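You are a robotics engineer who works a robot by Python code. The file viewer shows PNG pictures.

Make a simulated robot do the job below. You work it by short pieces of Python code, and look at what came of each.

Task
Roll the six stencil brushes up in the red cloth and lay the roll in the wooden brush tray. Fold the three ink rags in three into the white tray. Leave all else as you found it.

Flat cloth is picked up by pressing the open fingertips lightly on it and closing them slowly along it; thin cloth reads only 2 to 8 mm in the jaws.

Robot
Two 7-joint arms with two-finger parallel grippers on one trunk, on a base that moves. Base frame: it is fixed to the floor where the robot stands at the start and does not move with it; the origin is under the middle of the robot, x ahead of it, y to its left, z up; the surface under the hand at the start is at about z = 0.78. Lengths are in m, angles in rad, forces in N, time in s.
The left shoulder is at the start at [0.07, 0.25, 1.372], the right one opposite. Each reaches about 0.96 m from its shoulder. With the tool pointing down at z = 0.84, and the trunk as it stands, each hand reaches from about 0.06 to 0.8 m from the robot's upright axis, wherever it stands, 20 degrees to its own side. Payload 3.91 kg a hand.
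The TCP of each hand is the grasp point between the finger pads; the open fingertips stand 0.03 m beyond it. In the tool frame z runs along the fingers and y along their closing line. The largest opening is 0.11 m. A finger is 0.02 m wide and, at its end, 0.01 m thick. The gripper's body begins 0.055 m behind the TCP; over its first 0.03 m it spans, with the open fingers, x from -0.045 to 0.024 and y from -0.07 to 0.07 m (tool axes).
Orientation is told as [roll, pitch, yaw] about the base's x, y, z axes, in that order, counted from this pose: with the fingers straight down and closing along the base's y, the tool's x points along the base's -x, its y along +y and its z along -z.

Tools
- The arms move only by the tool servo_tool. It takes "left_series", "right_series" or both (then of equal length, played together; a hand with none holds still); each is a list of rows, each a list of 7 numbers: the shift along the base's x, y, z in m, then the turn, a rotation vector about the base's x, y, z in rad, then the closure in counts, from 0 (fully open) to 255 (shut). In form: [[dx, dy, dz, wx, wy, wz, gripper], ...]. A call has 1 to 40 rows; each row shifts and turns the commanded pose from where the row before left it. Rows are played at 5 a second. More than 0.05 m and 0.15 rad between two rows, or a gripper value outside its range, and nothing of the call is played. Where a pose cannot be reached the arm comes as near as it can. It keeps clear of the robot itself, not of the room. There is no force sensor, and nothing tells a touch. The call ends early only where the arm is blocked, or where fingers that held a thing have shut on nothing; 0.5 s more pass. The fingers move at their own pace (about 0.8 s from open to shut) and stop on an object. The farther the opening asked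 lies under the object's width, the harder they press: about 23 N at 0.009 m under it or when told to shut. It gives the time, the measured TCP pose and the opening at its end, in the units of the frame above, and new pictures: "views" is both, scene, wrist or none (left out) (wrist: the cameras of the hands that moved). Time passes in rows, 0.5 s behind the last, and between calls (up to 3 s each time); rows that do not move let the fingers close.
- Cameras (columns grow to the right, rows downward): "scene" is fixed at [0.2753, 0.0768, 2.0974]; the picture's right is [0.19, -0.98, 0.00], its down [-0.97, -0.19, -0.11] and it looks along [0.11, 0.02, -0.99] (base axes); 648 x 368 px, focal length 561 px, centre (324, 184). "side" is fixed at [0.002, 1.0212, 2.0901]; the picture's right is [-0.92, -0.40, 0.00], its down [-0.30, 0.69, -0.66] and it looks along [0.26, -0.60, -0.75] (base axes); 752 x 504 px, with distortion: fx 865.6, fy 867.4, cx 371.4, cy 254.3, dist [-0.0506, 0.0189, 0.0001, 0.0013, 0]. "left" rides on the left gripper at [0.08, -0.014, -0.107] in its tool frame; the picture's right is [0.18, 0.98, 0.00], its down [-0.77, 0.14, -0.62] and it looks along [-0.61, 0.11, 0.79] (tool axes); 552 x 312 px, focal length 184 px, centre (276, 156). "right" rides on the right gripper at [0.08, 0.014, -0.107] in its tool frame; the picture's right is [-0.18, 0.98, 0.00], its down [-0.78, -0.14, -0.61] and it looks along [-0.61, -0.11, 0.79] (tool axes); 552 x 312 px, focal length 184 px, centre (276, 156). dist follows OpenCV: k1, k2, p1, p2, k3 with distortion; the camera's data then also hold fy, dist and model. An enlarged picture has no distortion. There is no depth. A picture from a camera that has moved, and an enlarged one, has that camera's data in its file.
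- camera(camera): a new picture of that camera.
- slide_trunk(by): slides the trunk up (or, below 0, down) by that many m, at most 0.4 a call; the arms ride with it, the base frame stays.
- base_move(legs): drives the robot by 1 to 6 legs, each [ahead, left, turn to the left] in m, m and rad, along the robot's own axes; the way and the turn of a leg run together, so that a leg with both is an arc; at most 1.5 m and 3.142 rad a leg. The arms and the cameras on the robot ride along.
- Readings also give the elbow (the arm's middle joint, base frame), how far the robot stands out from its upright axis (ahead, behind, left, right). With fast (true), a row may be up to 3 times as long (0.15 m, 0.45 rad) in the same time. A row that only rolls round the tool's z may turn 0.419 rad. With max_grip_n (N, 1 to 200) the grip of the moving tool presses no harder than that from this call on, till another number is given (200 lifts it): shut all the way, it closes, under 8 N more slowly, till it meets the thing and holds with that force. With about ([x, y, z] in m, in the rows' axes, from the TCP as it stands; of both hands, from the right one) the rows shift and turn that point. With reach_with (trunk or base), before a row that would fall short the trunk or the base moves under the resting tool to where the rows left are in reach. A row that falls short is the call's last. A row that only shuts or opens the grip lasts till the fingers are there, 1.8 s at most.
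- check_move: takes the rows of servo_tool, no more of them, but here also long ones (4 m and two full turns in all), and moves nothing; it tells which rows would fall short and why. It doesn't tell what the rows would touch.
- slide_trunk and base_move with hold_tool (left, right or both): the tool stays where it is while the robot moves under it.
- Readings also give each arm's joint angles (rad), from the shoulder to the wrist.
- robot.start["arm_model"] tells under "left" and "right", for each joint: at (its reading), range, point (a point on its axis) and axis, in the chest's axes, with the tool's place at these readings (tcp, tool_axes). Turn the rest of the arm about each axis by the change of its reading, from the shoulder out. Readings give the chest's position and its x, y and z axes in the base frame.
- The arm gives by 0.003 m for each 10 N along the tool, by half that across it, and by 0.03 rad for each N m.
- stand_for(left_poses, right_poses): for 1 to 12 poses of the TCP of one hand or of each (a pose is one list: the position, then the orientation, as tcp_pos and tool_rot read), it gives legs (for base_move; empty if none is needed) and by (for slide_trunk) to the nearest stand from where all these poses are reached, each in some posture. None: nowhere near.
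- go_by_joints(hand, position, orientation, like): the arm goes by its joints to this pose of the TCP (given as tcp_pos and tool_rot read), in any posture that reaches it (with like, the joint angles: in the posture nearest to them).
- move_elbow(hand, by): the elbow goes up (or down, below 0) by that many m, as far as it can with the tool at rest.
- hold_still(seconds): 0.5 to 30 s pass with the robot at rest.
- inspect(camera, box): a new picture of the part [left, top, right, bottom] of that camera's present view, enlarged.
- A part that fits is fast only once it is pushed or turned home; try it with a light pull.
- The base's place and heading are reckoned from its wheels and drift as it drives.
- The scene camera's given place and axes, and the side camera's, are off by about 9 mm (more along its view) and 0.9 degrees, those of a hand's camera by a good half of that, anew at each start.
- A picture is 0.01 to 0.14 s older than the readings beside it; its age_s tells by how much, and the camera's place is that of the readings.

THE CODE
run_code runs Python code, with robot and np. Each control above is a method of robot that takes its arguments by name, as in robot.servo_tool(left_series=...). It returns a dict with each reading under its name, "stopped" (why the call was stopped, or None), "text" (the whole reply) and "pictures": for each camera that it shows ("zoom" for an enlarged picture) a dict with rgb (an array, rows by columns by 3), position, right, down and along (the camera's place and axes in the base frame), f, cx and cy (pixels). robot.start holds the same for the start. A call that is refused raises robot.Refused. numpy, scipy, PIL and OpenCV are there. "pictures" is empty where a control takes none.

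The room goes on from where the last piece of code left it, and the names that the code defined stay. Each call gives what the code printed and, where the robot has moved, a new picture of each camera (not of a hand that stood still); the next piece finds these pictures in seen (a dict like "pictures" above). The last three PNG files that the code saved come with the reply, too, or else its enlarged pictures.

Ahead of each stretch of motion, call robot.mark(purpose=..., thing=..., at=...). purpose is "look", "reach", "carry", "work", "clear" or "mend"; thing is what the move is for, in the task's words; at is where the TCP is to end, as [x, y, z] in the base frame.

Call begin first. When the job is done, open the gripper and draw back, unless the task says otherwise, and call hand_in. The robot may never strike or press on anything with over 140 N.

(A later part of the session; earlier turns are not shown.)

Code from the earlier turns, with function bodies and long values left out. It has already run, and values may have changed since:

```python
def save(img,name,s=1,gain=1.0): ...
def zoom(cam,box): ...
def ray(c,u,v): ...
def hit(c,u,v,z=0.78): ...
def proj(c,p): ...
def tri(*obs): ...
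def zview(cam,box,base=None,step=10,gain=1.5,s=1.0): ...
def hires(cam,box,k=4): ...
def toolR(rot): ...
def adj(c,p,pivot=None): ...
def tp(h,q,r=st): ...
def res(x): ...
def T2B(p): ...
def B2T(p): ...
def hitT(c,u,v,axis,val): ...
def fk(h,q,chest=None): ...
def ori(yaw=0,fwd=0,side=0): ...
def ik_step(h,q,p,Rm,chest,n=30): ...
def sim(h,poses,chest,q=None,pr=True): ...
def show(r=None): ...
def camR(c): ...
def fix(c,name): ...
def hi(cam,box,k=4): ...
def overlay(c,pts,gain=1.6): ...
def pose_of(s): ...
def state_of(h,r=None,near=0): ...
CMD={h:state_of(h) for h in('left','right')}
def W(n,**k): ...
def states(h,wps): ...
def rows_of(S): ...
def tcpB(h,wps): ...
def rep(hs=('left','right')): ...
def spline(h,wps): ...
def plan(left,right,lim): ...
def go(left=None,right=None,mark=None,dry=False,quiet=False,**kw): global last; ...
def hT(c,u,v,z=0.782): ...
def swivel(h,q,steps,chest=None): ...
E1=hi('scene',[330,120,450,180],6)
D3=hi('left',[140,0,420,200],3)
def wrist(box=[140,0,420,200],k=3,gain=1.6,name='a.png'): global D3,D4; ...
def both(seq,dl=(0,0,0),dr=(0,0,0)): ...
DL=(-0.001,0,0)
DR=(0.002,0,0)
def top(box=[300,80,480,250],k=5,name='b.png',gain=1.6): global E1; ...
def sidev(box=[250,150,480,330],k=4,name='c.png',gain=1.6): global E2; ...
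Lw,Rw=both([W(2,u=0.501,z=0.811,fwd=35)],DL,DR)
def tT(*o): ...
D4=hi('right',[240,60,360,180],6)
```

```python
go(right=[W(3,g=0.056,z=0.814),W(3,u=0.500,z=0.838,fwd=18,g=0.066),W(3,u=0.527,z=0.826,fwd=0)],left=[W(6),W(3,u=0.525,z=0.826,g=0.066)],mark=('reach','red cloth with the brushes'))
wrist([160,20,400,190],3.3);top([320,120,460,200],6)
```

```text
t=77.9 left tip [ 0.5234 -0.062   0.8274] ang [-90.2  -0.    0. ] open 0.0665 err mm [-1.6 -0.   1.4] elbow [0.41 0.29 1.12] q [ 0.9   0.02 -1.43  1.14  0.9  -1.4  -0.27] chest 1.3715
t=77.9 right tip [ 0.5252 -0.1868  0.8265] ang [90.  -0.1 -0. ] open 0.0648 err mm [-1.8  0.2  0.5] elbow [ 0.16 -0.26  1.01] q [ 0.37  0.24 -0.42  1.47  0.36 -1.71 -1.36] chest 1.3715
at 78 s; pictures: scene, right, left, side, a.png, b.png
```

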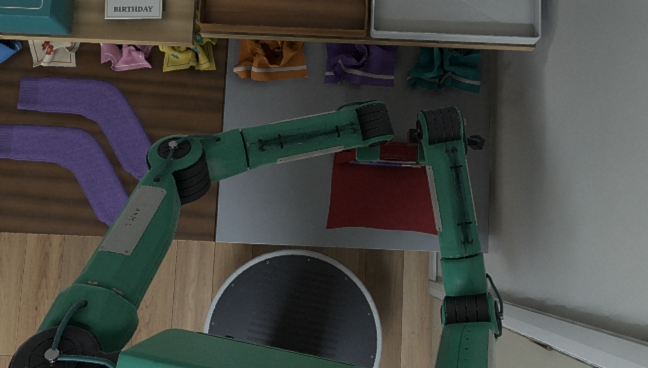

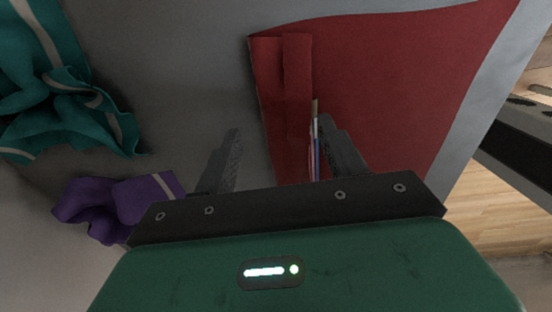

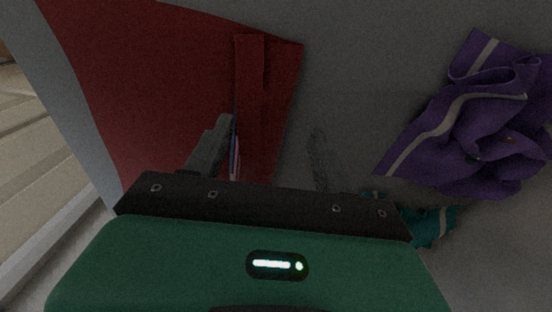

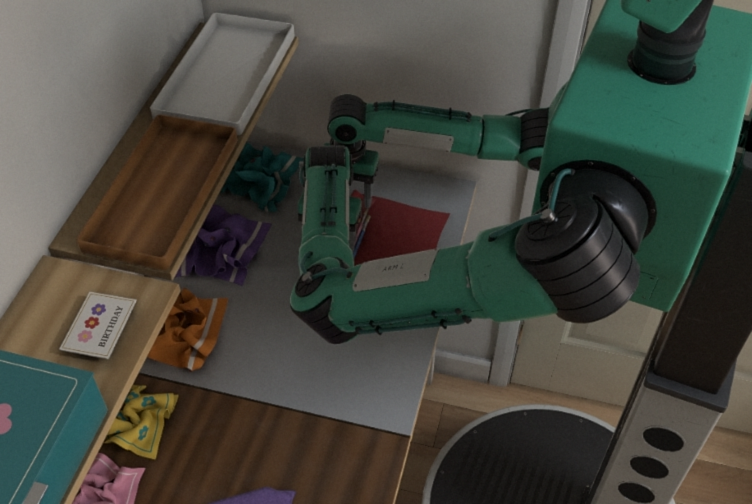

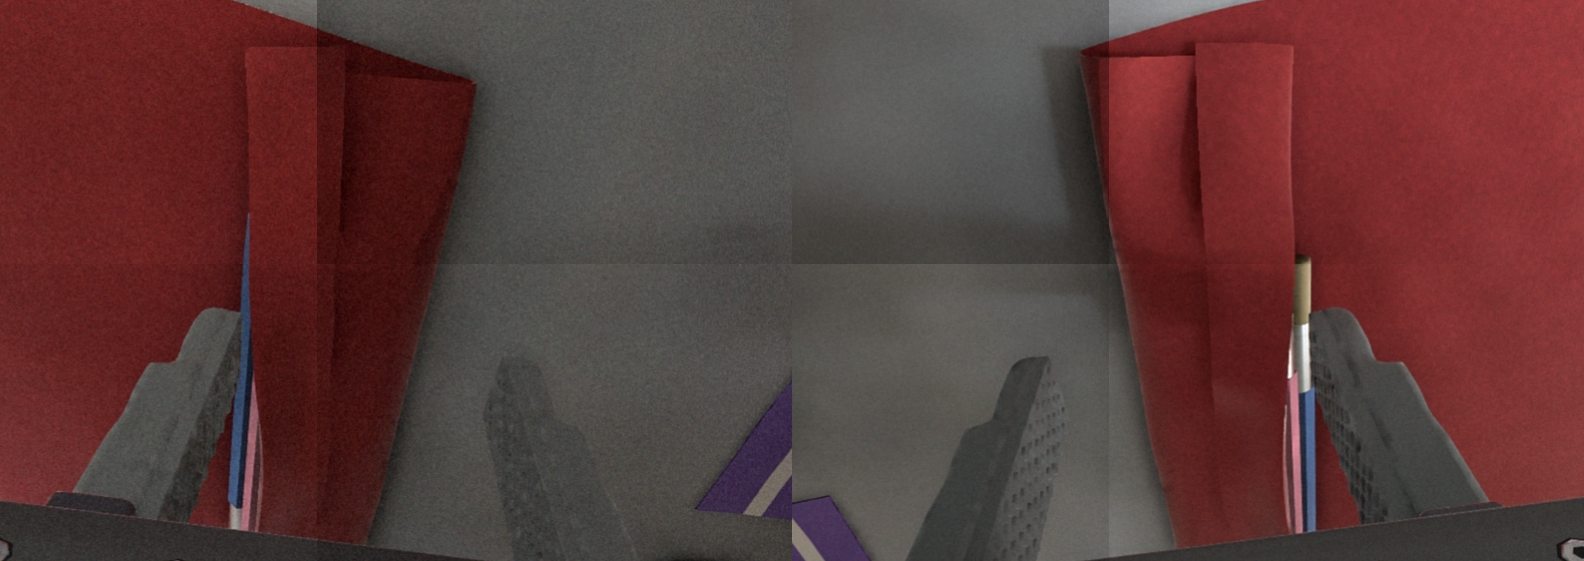

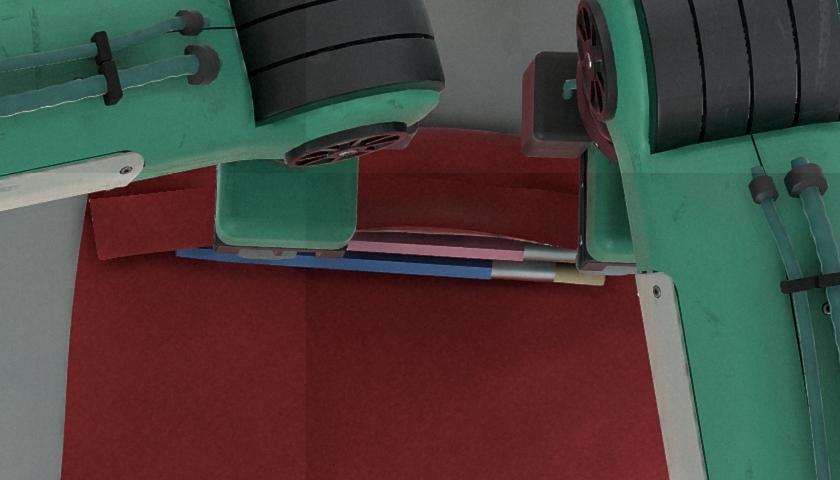

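```python
print('L fold',hT(D3,252,330,0.806),'L free',hT(D3,334,330,0.808),'back',hT(D3,420,330,0.795))
print('R fold',hT(D4,1288-792,330,0.806),'R free',hT(D4,1208-792,330,0.808),'back',hT(D4,1125-792,330,0.795))
g=0.08
Lw=[W(2,u=0.527+g/2,z=0.815,g=g),W(2,z=0.8028),W(4,u=0.497+g/2),W(2,u=0.483+g/2,z=0.799)]
Rw=[W(2,u=0.529+g/2,z=0.815,g=g),W(2,z=0.8022),W(4,u=0.499+g/2),W(2,u=0.485+g/2,z=0.7985)]
go(Lw,Rw,mark=('work','red cloth'))
wrist([160,20,400,190],3.3);top([320,120,460,200],6)
```

```text
L fold [ 0.49   -0.0688  0.806 ] L free [ 0.5135 -0.0638  0.808 ] back [ 0.5398 -0.0661  0.795 ]
R fold [ 0.4963 -0.1815  0.806 ] R free [ 0.5186 -0.1865  0.808 ] back [ 0.5438 -0.1843  0.795 ]
t=80.3 left tip [ 0.5219 -0.0617  0.8   ] ang [-90.2   0.    0.1] open 0.0795 err mm [-1.1  0.3  1. ] elbow [0.4  0.28 1.12] q [ 0.87 -0.   -1.45  1.08  0.89 -1.35 -0.29] chest 1.3723
t=80.3 right tip [ 0.5235 -0.1867  0.7994] ang [90. -0.  0.] open 0.0798 err mm [-1.5  0.3  0.9] elbow [ 0.16 -0.25  1.01] q [ 0.35  0.23 -0.42  1.41  0.34 -1.65 -1.38] chest 1.3723
at 80 s; pictures: scene, right, left, side, a.png, b.png
```

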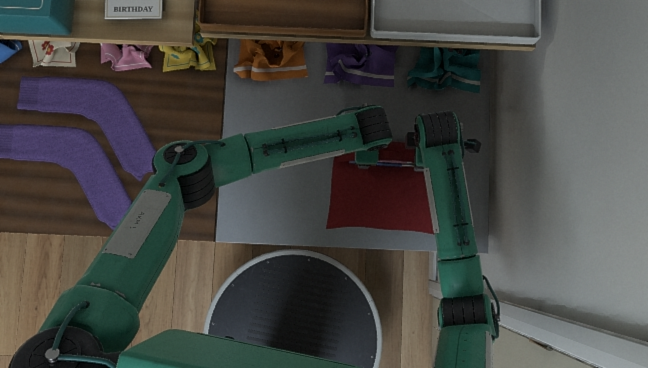

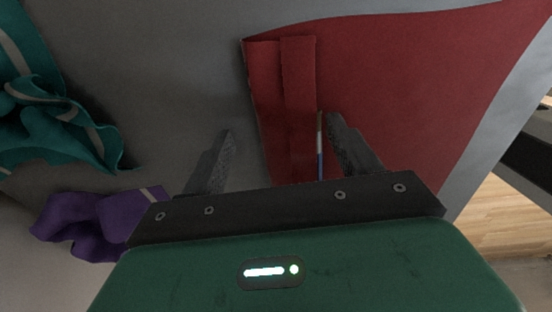

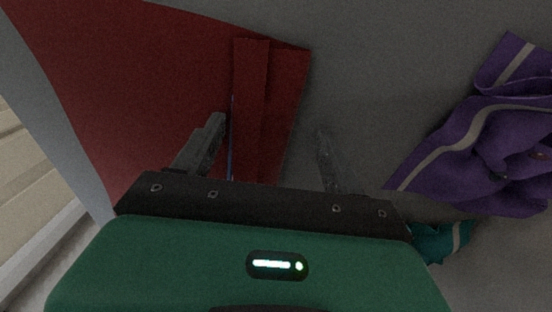

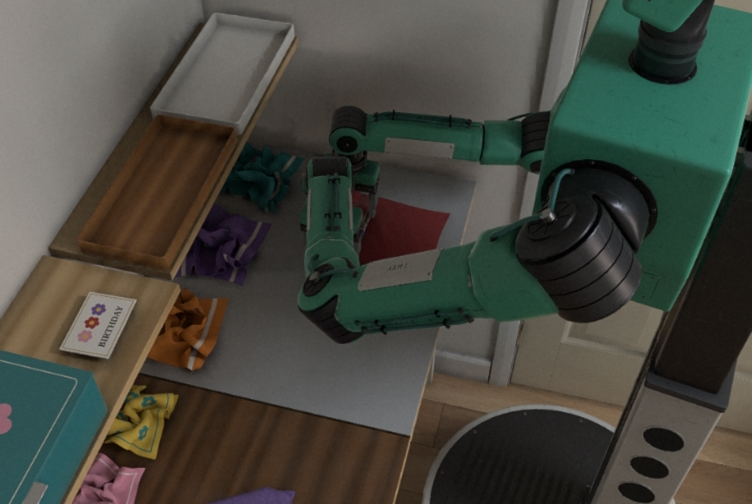

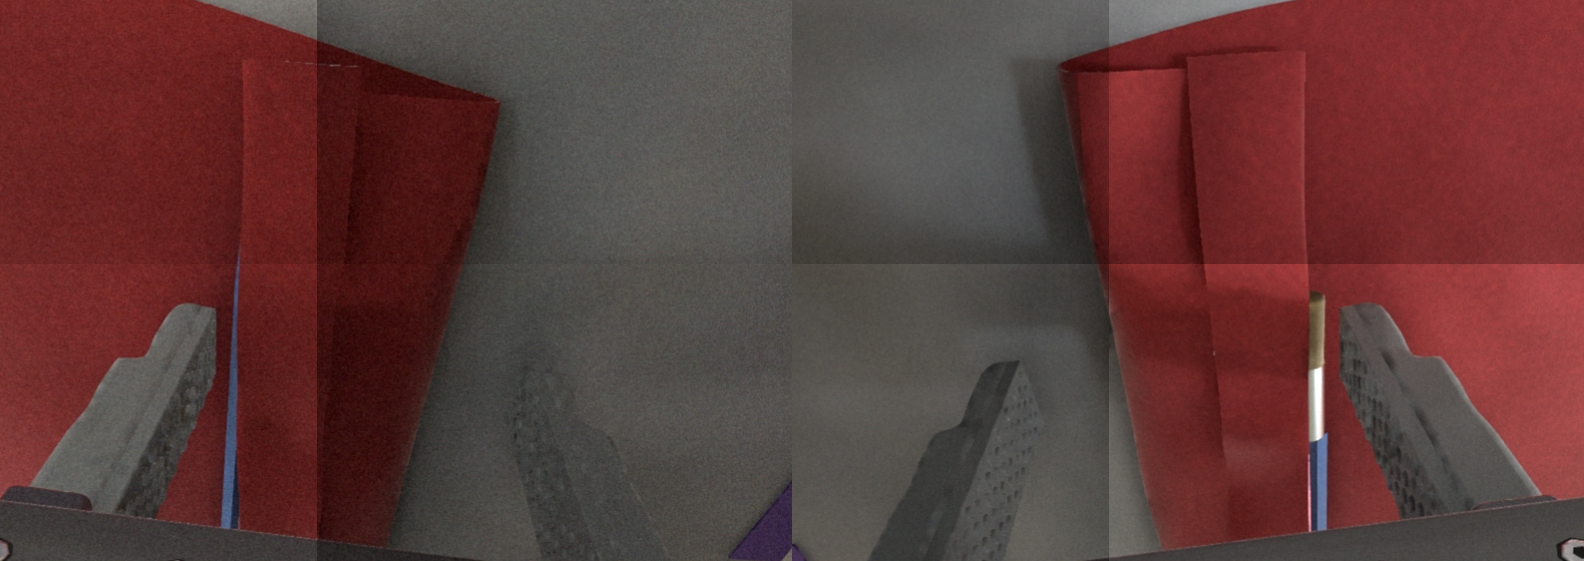

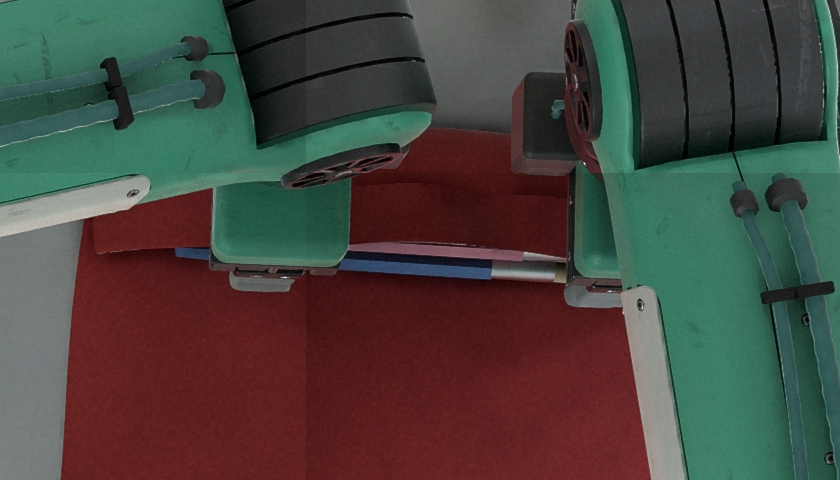

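```python
Lw=[W(2,u=0.513,z=0.793,g=0.074),W(2,z=0.7825),W(6,u=0.500,g=0.036),W(1,g=0.02)]
Rw=[W(2,u=0.515,z=0.793,g=0.074),W(2,z=0.782),W(6,u=0.502,g=0.036),W(1,g=0.02)]
go(Lw,Rw,mark=('work','red cloth with the brushes'),max_grip_n=14)
wrist([160,20,400,190],3.3);top([320,120,460,200],6)
```

```text
t=88.7 left tip [ 0.4984 -0.0626  0.784 ] ang [-90.4  -0.1   0. ] open 0.0225 err mm [-1.6 -0.6  1.5] elbow [0.39 0.28 1.1 ] q [ 0.83 -0.   -1.47  1.1   0.86 -1.34 -0.26] chest 1.3722
t=88.7 right tip [ 0.5004 -0.1871  0.7827] ang [89.8  0.   0.2] open 0.0217 err mm [-1.6 -0.1  0.7] elbow [ 0.13 -0.25  1.01] q [ 0.3   0.25 -0.42  1.44  0.34 -1.62 -1.37] chest 1.3722
at 89 s; pictures: scene, right, left, side, a.png, b.png
```

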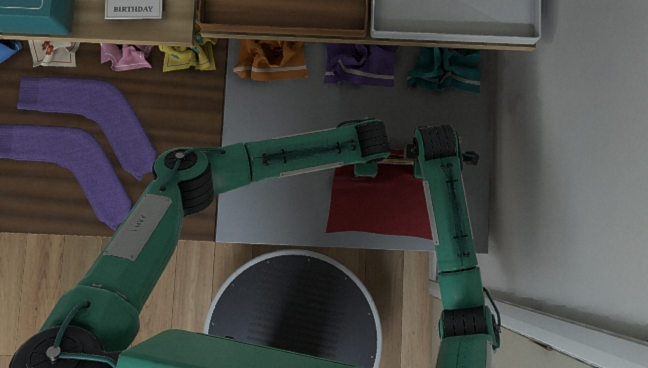

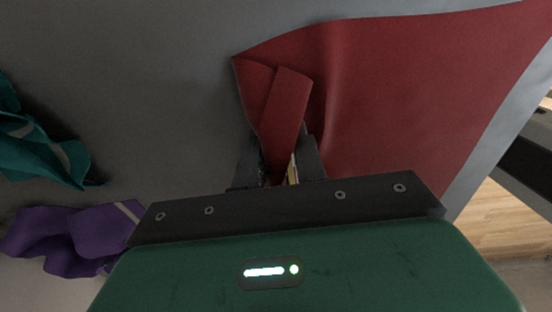

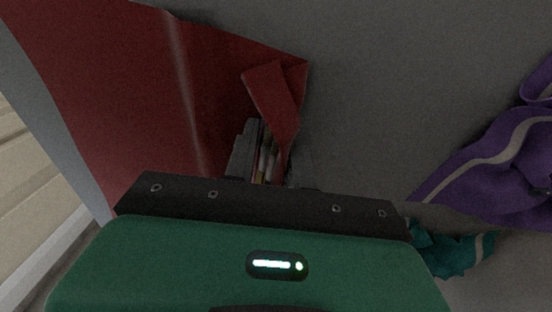

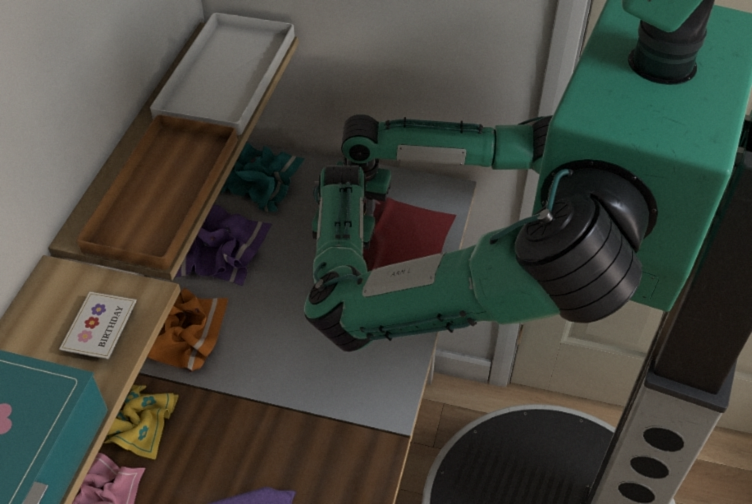

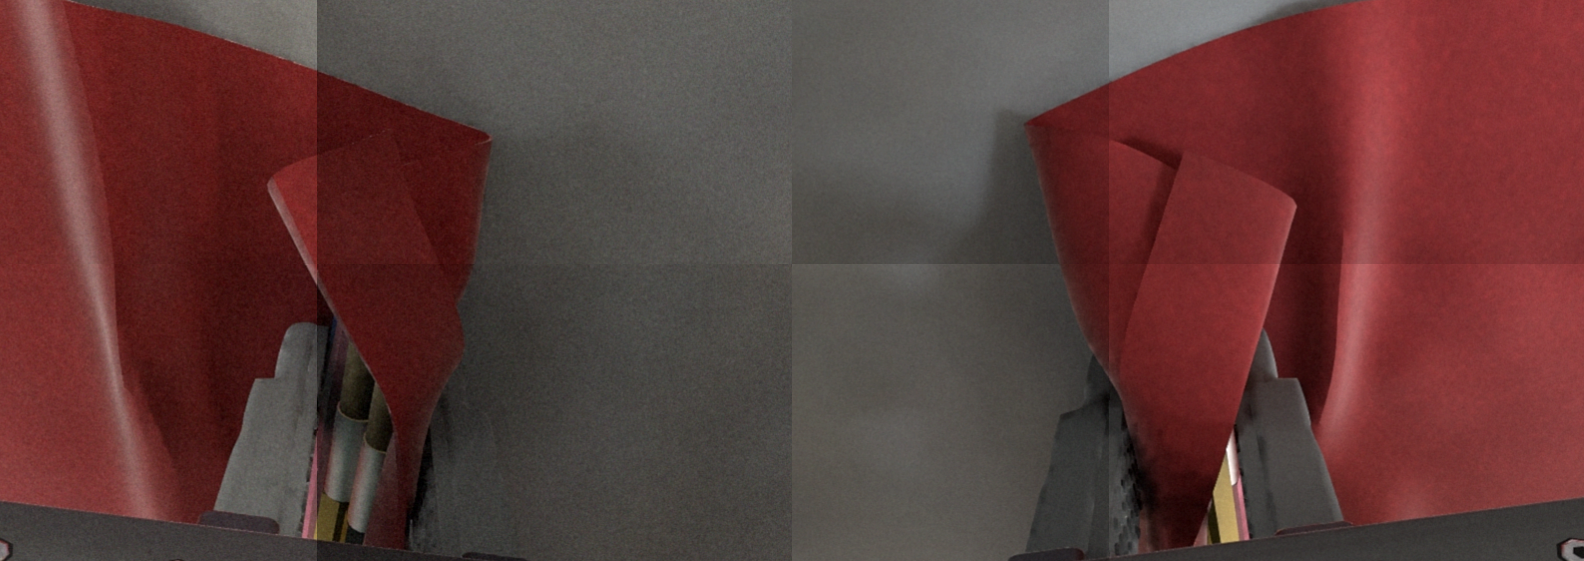

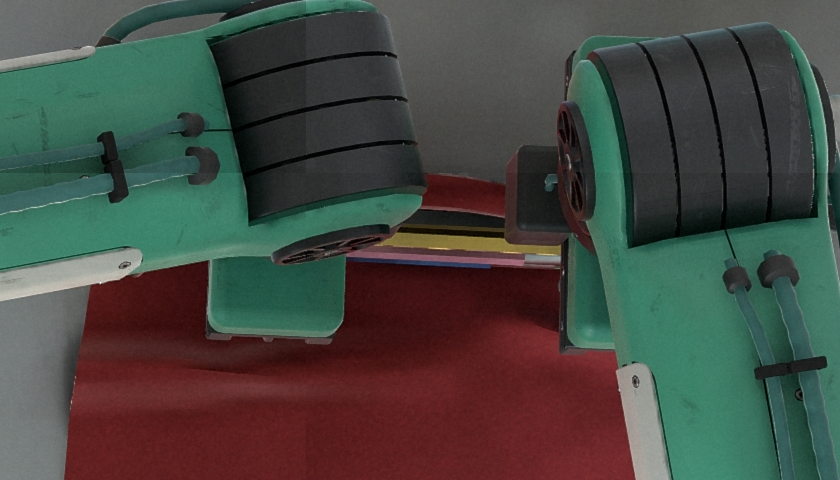

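```python
Lw,Rw=both([W(3,u=0.503,z=0.795,fwd=18),W(6,u=0.516,z=0.807,fwd=65)],(-0.001,0,0),(0.002,0,-0.0005))
go(Lw,Rw,dry=True)
go(Lw,Rw,mark=('work','red cloth with the brushes'))
wrist([160,20,400,190],3.3);top([320,120,460,200],6)
```

```text
CHECK: 10 rows every row is in reach {'left': (array([ 0.76, -0.07, -1.93,  1.18, -0.26, -1.53,  0.51]), np.float64(0.0), np.float64(0.258)), 'right': (array([-0.17,  0.22, -0.25,  1.62, -0.14, -0.28, -1.23]), np.float64(0.0), np.float64(-0.267))}
t=91.2 left tip [ 0.5137 -0.0625  0.8082] ang [-90.1  65.1  -0. ] open 0.0222 err mm [-1.3 -0.5  1.2] elbow [0.36 0.26 1.08] q [ 0.76 -0.07 -1.93  1.19 -0.26 -1.54  0.5 ] chest 1.3718
t=91.2 right tip [ 0.5167 -0.1871  0.8072] ang [89.9 64.9  0.2] open 0.0215 err mm [-1.3 -0.1  0.7] elbow [-0.05 -0.22  0.98] q [-0.18  0.22 -0.25  1.63 -0.12 -0.28 -1.26] chest 1.3718
at 91 s; pictures: scene, right, left, side, a.png, b.png
```

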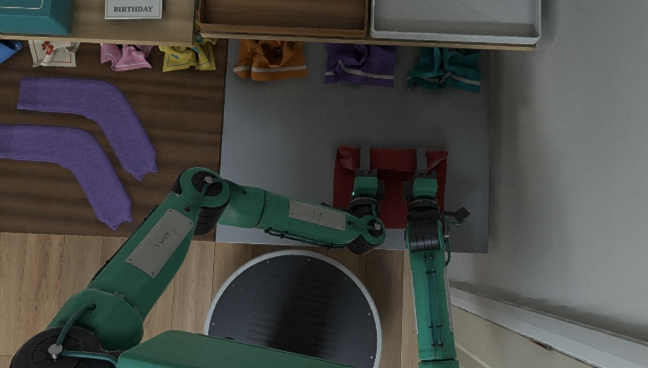

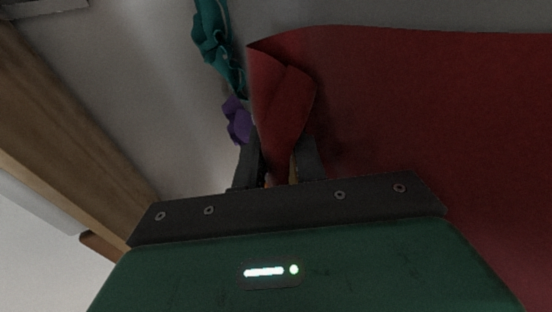

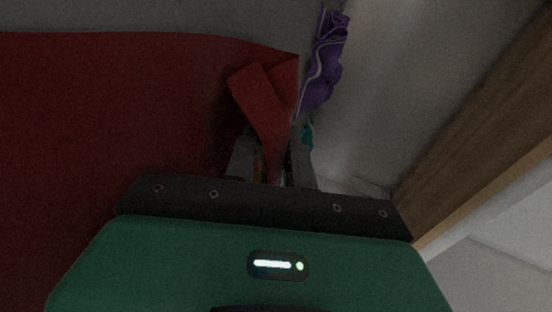

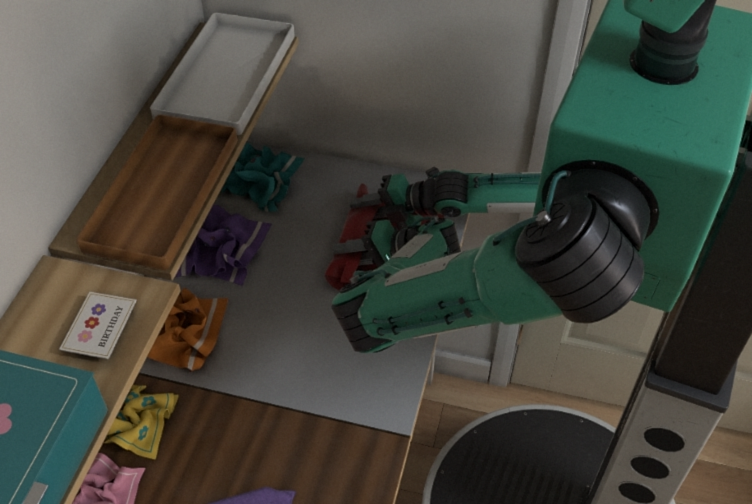

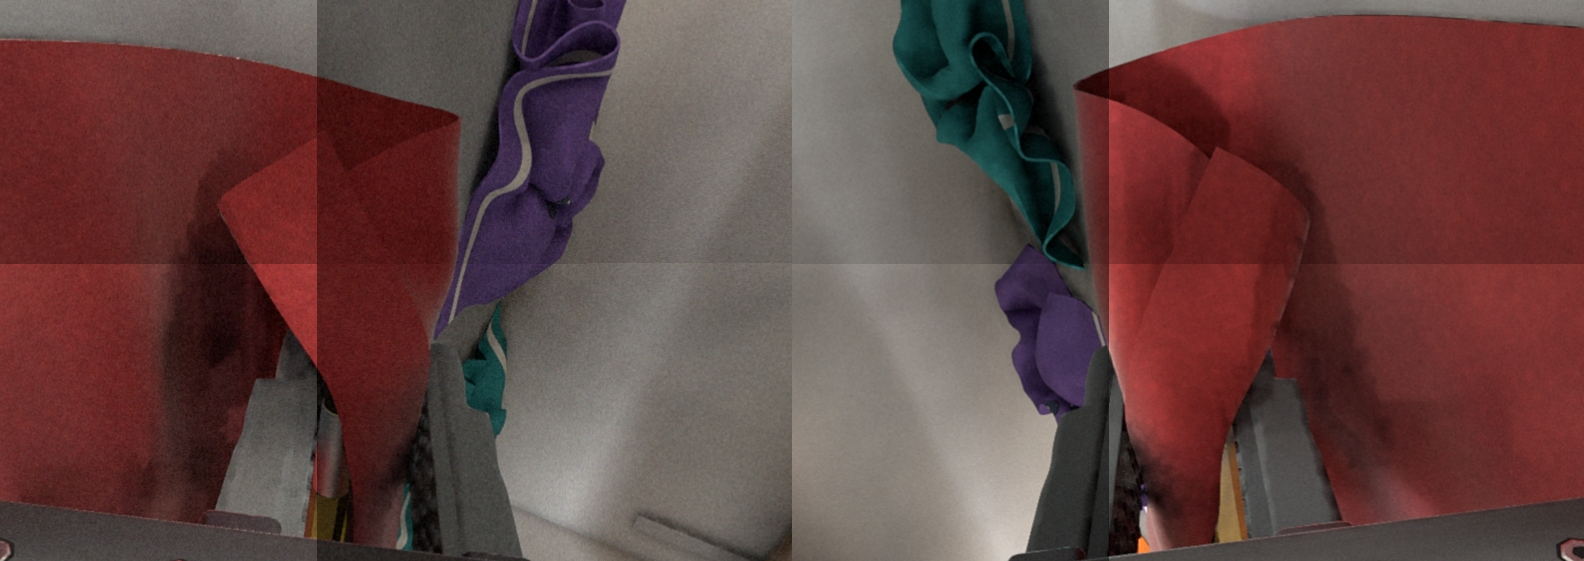

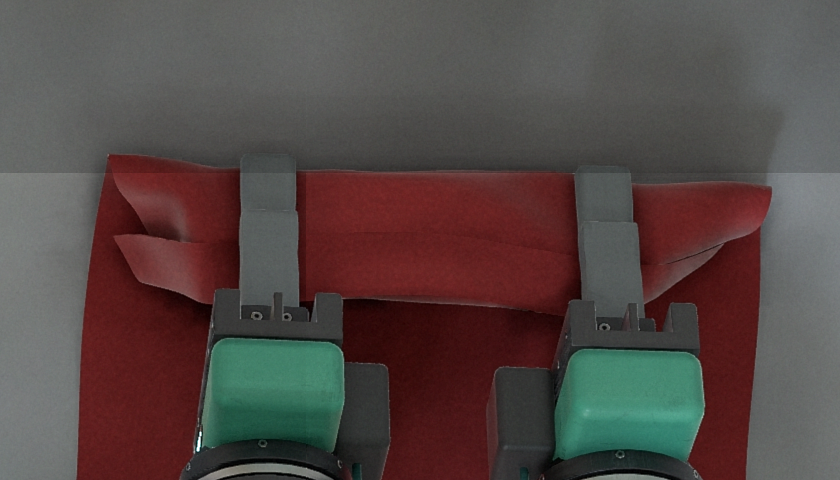

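```python
def along(fwd,d): 
    a=np.radians(fwd);return np.array([np.sin(a)*d,0,-np.cos(a)*d])
p=CMD['left'][:3].copy()
Lw=[W(1,g=0.031),W(4,p=p+along(65,-0.058)),W(6,u=0.478,z=0.862,fwd=18,g=0.046),W(5,u=0.511,z=0.846,fwd=-25)]
go(left=Lw,mark=('reach','red cloth with the brushes'))
wrist([160,20,400,190],3.3);top([320,120,460,200],6)
```

```text
t=92.5 left tip [ 0.505  -0.0628  0.8119] ang [-90.1  65.   -0. ] open 0.0312 err mm [ -6.   -0.8 -34.1] elbow [0.36 0.26 1.08] q [ 0.76 -0.07 -1.93  1.22 -0.27 -1.56  0.49] chest 1.3718
clock: 92.5
left_tcp_pos: [0.4816, 0.0165, 0.8246]
left_tool_rot: [1.135, 0.002, -1.407]
left_opening: 0.0312
left_joint angles: [0.757, -0.066, -1.927, 1.22, -0.267, -1.564, 0.492]
left_elbow: [0.312, 0.3171, 1.0779]
right_tcp_pos: [0.5129, -0.104, 0.8195]
right_tool_rot: [-1.131, -0.003, 1.739]
right_opening: 0.0198
right_joint angles: [-0.18, 0.223, -0.248, 1.632, -0.117, -0.281, -1.257]
right_elbow: [-0.0091, -0.2199, 0.984]
left joints allow a turn about the tool's z of: [2.967, -2.618]
trunk travel left (down, up): [-0.807, 0.133]
robot x, y, heading: [-0.0237, 0.1138, -0.003]
stands out: [0.58, 0.29, 0.31, 0.4]
chest position: [-0.0239, 0.1126, 1.3718]
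chest axes: [[1.0, -0.0032, -0.0024], [0.0032, 1.0, 0.001], [0.0024, -0.001, 1.0]]
stopped in row 3 (right hand): the held thing left the tool; the commanded pose is now the measured one
Traceback (most recent call last):
  File "code42", line 5, in <module>
    go(left=Lw,mark=('reach','red cloth with the brushes'))
    ~~^^^^^^^^^^^^^^^^^^^^^^^^^^^^^^^^^^^^^^^^^^^^^^^^^^^^^
  File "code18", line 56, in go
    if last['stopped']: print(last['text']); raise RuntimeError('stopped: '+str(last['stopped']))
                                             ^^^^^^^^^^^^^^^^^^^^^^^^^^^^^^^^^^^^^^^^^^^^^^^^^^^^
RuntimeError: stopped: stopped in row 3 (right hand): the held thing left the tool; the commanded pose is now the measured one
at 93 s; pictures: scene, left, side
```

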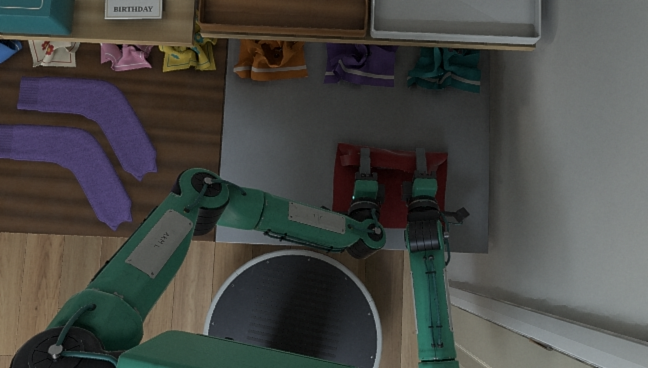

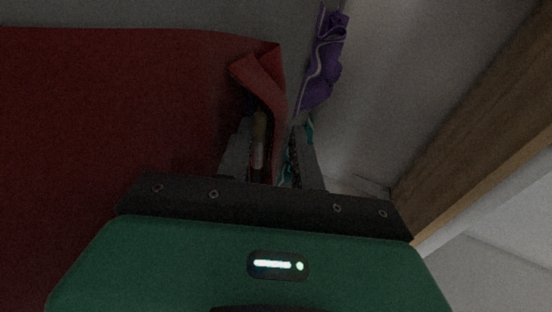

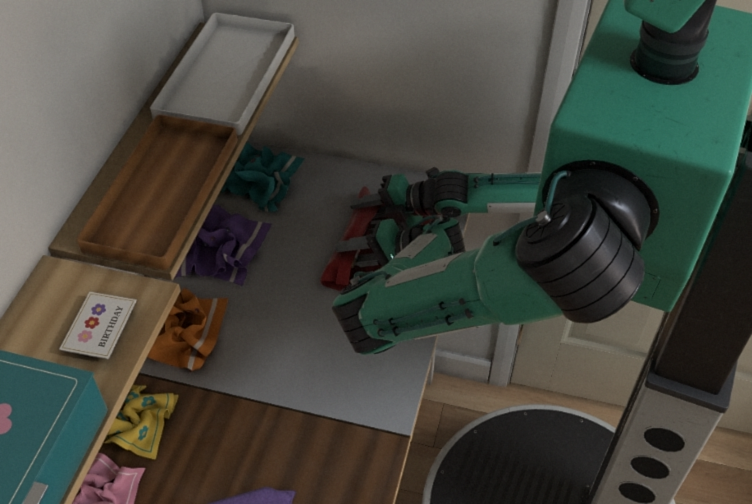

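```python
def resync():
    for h in('left','right'):
        s=state_of(h,near=CMD[h][3]);CMD[h][:6]=s[:6]
resync();CMD['left'][6]=0.031;print(CMD)
wrist([200,20,360,190],5,gain=2.2);top([320,120,460,200],6);sidev([300,170,420,310],6,gain=2)
```

```text
{'left': array([  0.505 ,  -0.0628,   0.8119, -90.133 ,  65.0308,  -0.0141,   0.031 ]), 'right': array([ 0.516 , -0.1867,  0.8067, 89.9226, 64.8014,  0.2393,  0.02  ])}
at 94 s; pictures: a.png, b.png, c.png
```

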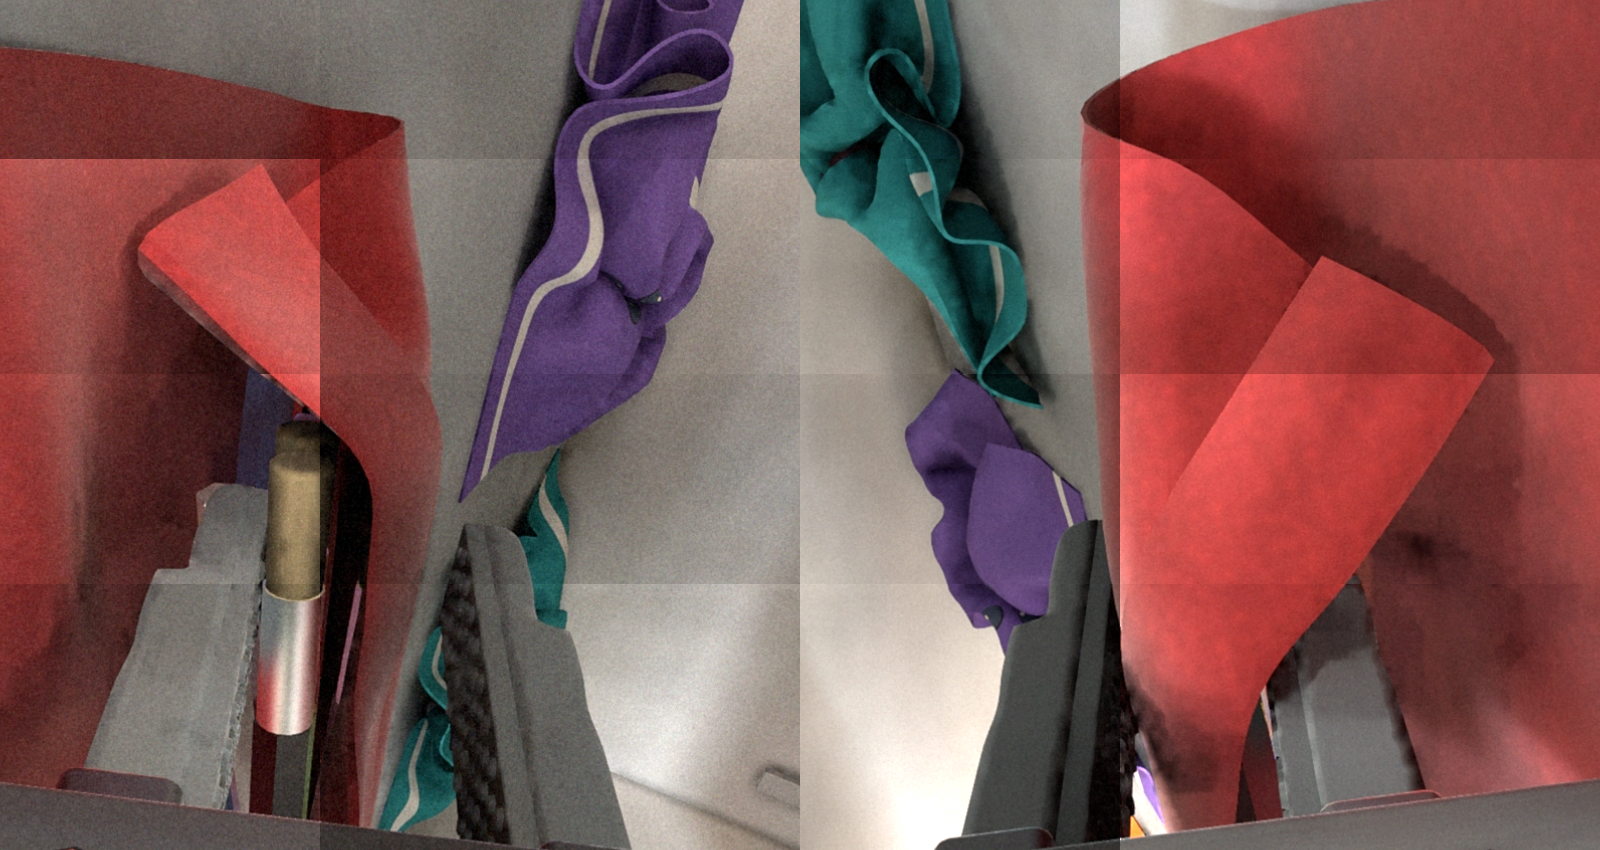

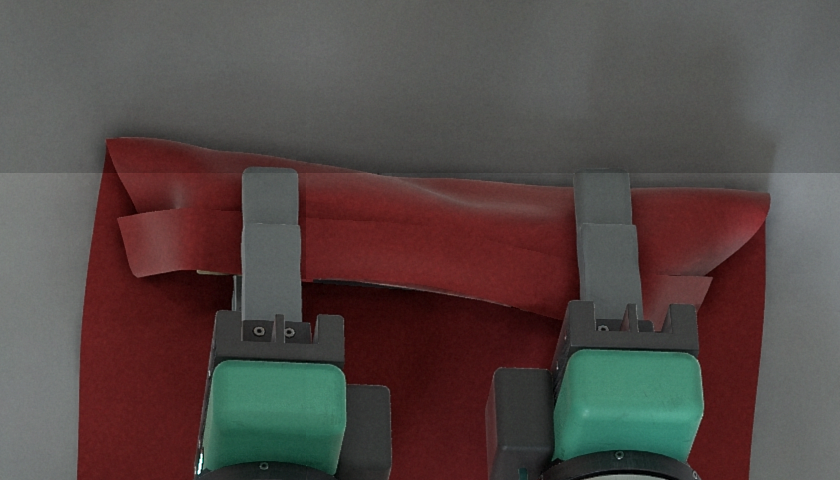

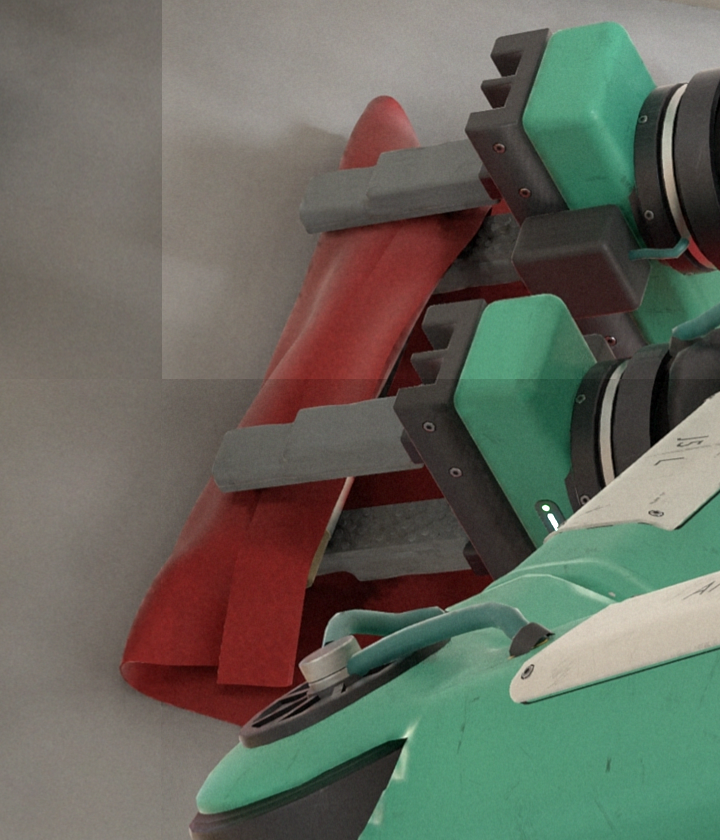

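```python
def nt(u,z,fwd,g):
    a=np.radians(fwd);return dict(u=u+g/2*np.cos(a),z=z+g/2*np.sin(a),fwd=fwd,g=g)
Lw=[W(1,g=0.031),W(3,**nt(0.493,0.796,58,0.031)),W(3,**nt(0.477,0.795,45,0.034)),W(3,**nt(0.460,0.80,33,0.036)),W(3,u=0.43,z=0.835,fwd=18,g=0.032),W(3,u=0.375,z=0.825,fwd=5,yaw=-90,side=0)]
Rw=[W(1,g=0.031,z=0.8085),W(3,**nt(0.496,0.795,58,0.031)),W(3,**nt(0.479,0.7945,45,0.034)),W(3,**nt(0.462,0.80,33,0.036)),W(3,u=0.432,z=0.835,fwd=18,g=0.032),W(3,u=0.377,z=0.825,fwd=5,yaw=90,side=0)]
go(Lw,Rw,dry=True)
go(Lw[:5],Rw[:5],mark=('clear','red cloth with the brushes'))
wrist([160,20,480,190],2.5,gain=1.8);top([300,110,480,250],5)
```

```text
CHECK: 16 rows every row is in reach {'left': (array([ 0.74,  0.05, -1.53,  1.52,  0.65, -1.53,  0.08]), np.float64(0.0), np.float64(0.26)), 'right': (array([-0.02,  0.4 , -0.37,  1.92,  0.34, -1.66, -1.27]), np.float64(0.0), np.float64(-0.29))}
t=97.6 left tip [ 0.4305 -0.0626  0.8356] ang [-90.1  18.   -0.2] open 0.0312 err mm [0.5 0.3 0.6] elbow [0.38 0.31 1.09] q [ 0.79  0.06 -1.58  1.52  0.48 -1.52  0.12] chest 1.3719
t=97.6 right tip [ 0.432  -0.1865  0.8354] ang [90.  18.   0.3] open 0.033 err mm [0.  0.2 0.4] elbow [ 0.01 -0.29  1.  ] q [-0.02  0.39 -0.36  1.92  0.27 -1.45 -1.28] chest 1.3719
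at 98 s; pictures: scene, right, left, side, a.png, b.png
```

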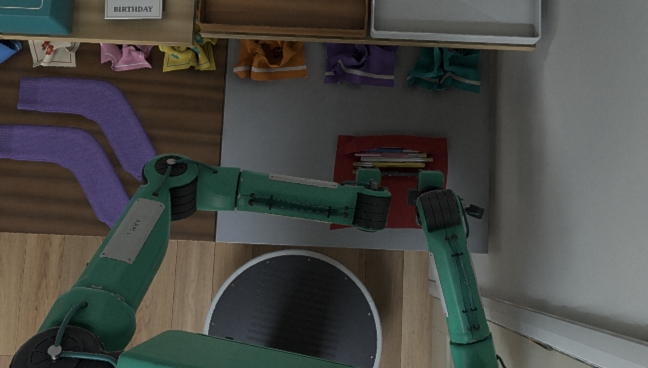

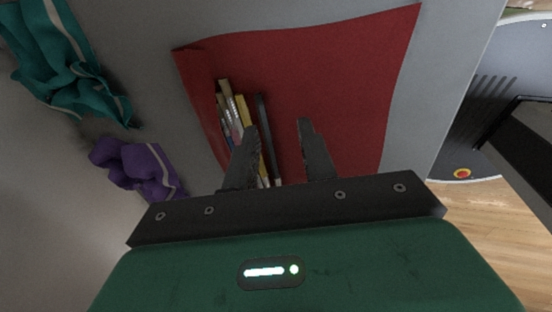

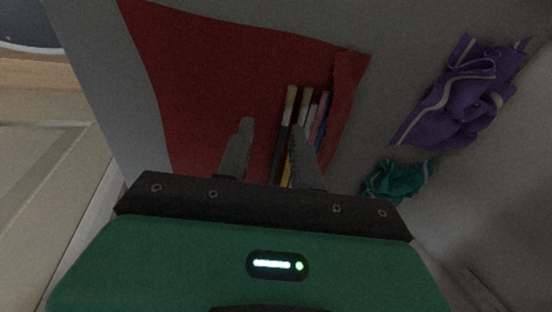

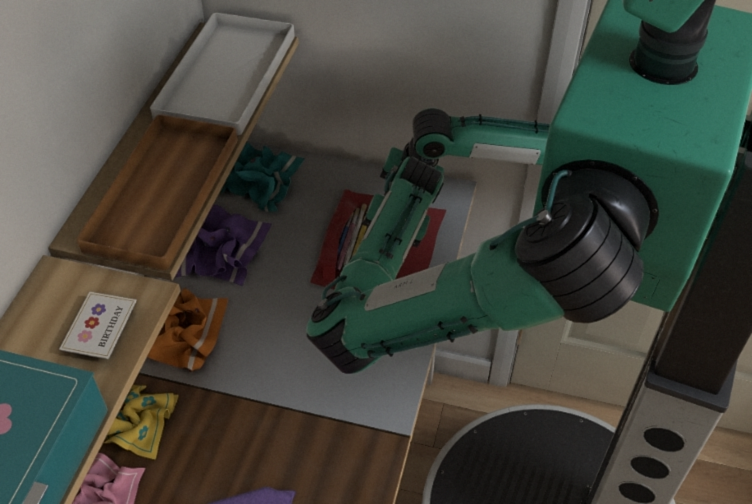

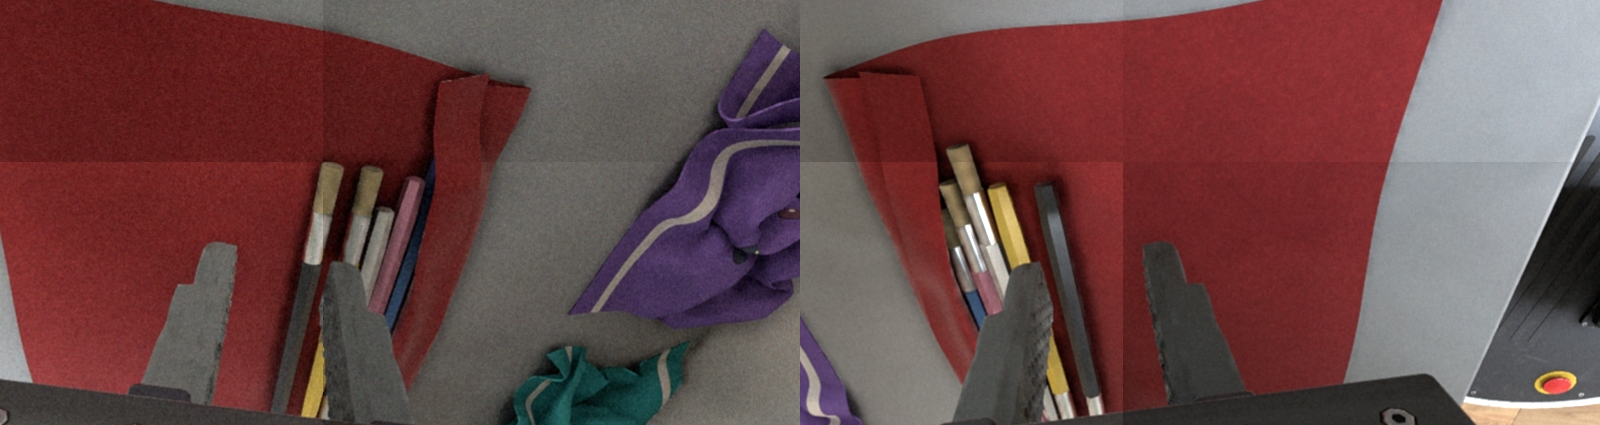

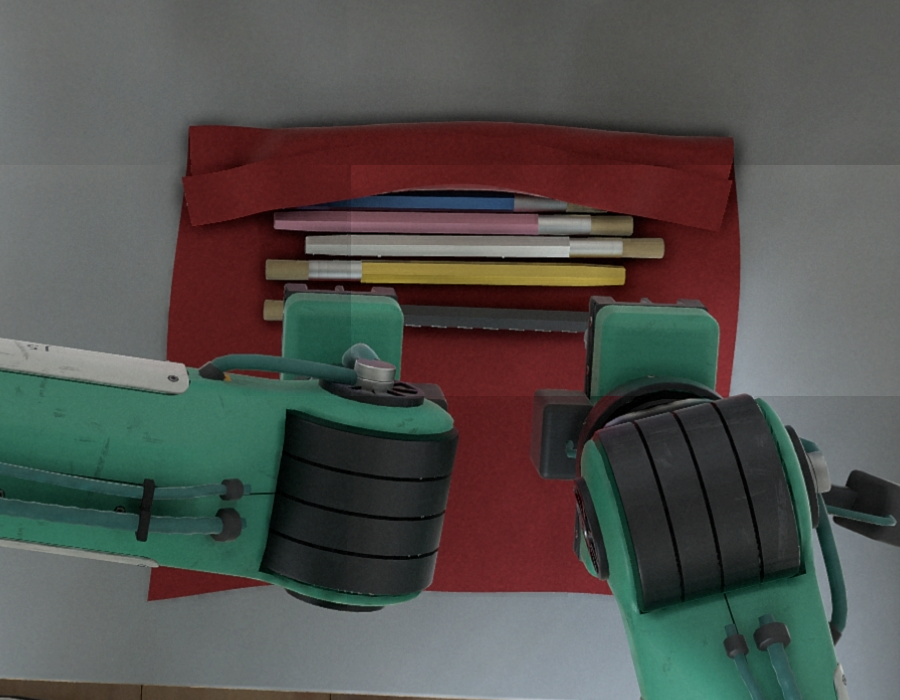

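```python
for n,uv in dict(foldL=(300,125),foldM=(450,122),foldR=(600,128),blackL=(275,311),blackR=(580,322),tailL=(290,587),tailR=(590,594),tailLL=(148,601)).items(): print(n,hT(E1,*uv,0.787 if 'tail' not in n else 0.782))
Lw=[W(5,u=0.5075,z=0.822,fwd=0,yaw=-90,side=0,g=0.11),W(3,z=0.7835,v=-0.064)]
Rw=[W(5,u=0.511,z=0.822,fwd=0,yaw=90,side=0,g=0.11),W(3,z=0.783,v=-0.185)]
go(Lw[:1],Rw[:1],mark=('mend','stencil brushes'))
wrist([160,20,400,190],3.3,gain=1.8)
```

```text
foldL [ 0.556  -0.0505  0.787 ]
foldM [ 0.56   -0.1215  0.787 ]
foldR [ 0.5598 -0.1926  0.787 ]
blackL [ 0.4665 -0.0414  0.787 ]
blackR [ 0.4666 -0.1848  0.787 ]
tailL [ 0.3375 -0.0526  0.782 ]
tailR [ 0.3394 -0.1924  0.782 ]
tailLL [0.3285 0.0134 0.782 ]
t=99.7 left tip [ 0.5087 -0.0622  0.8211] ang [-89.8   0.1   0.2] open 0.1095 err mm [ 1.2  0.6 -0.9] elbow [0.4  0.29 1.11] q [ 0.85  0.01 -1.4   1.17  0.84 -1.43 -0.25] chest 1.3719
t=99.7 right tip [ 0.5108 -0.1867  0.8224] ang [90.2  0.2 -0.1] open 0.11 err mm [-0.2  0.   0.4] elbow [ 0.15 -0.26  1.01] q [ 0.34  0.27 -0.43  1.51  0.37 -1.7  -1.34] chest 1.3719
at 100 s; pictures: scene, right, left, side, a.png
```

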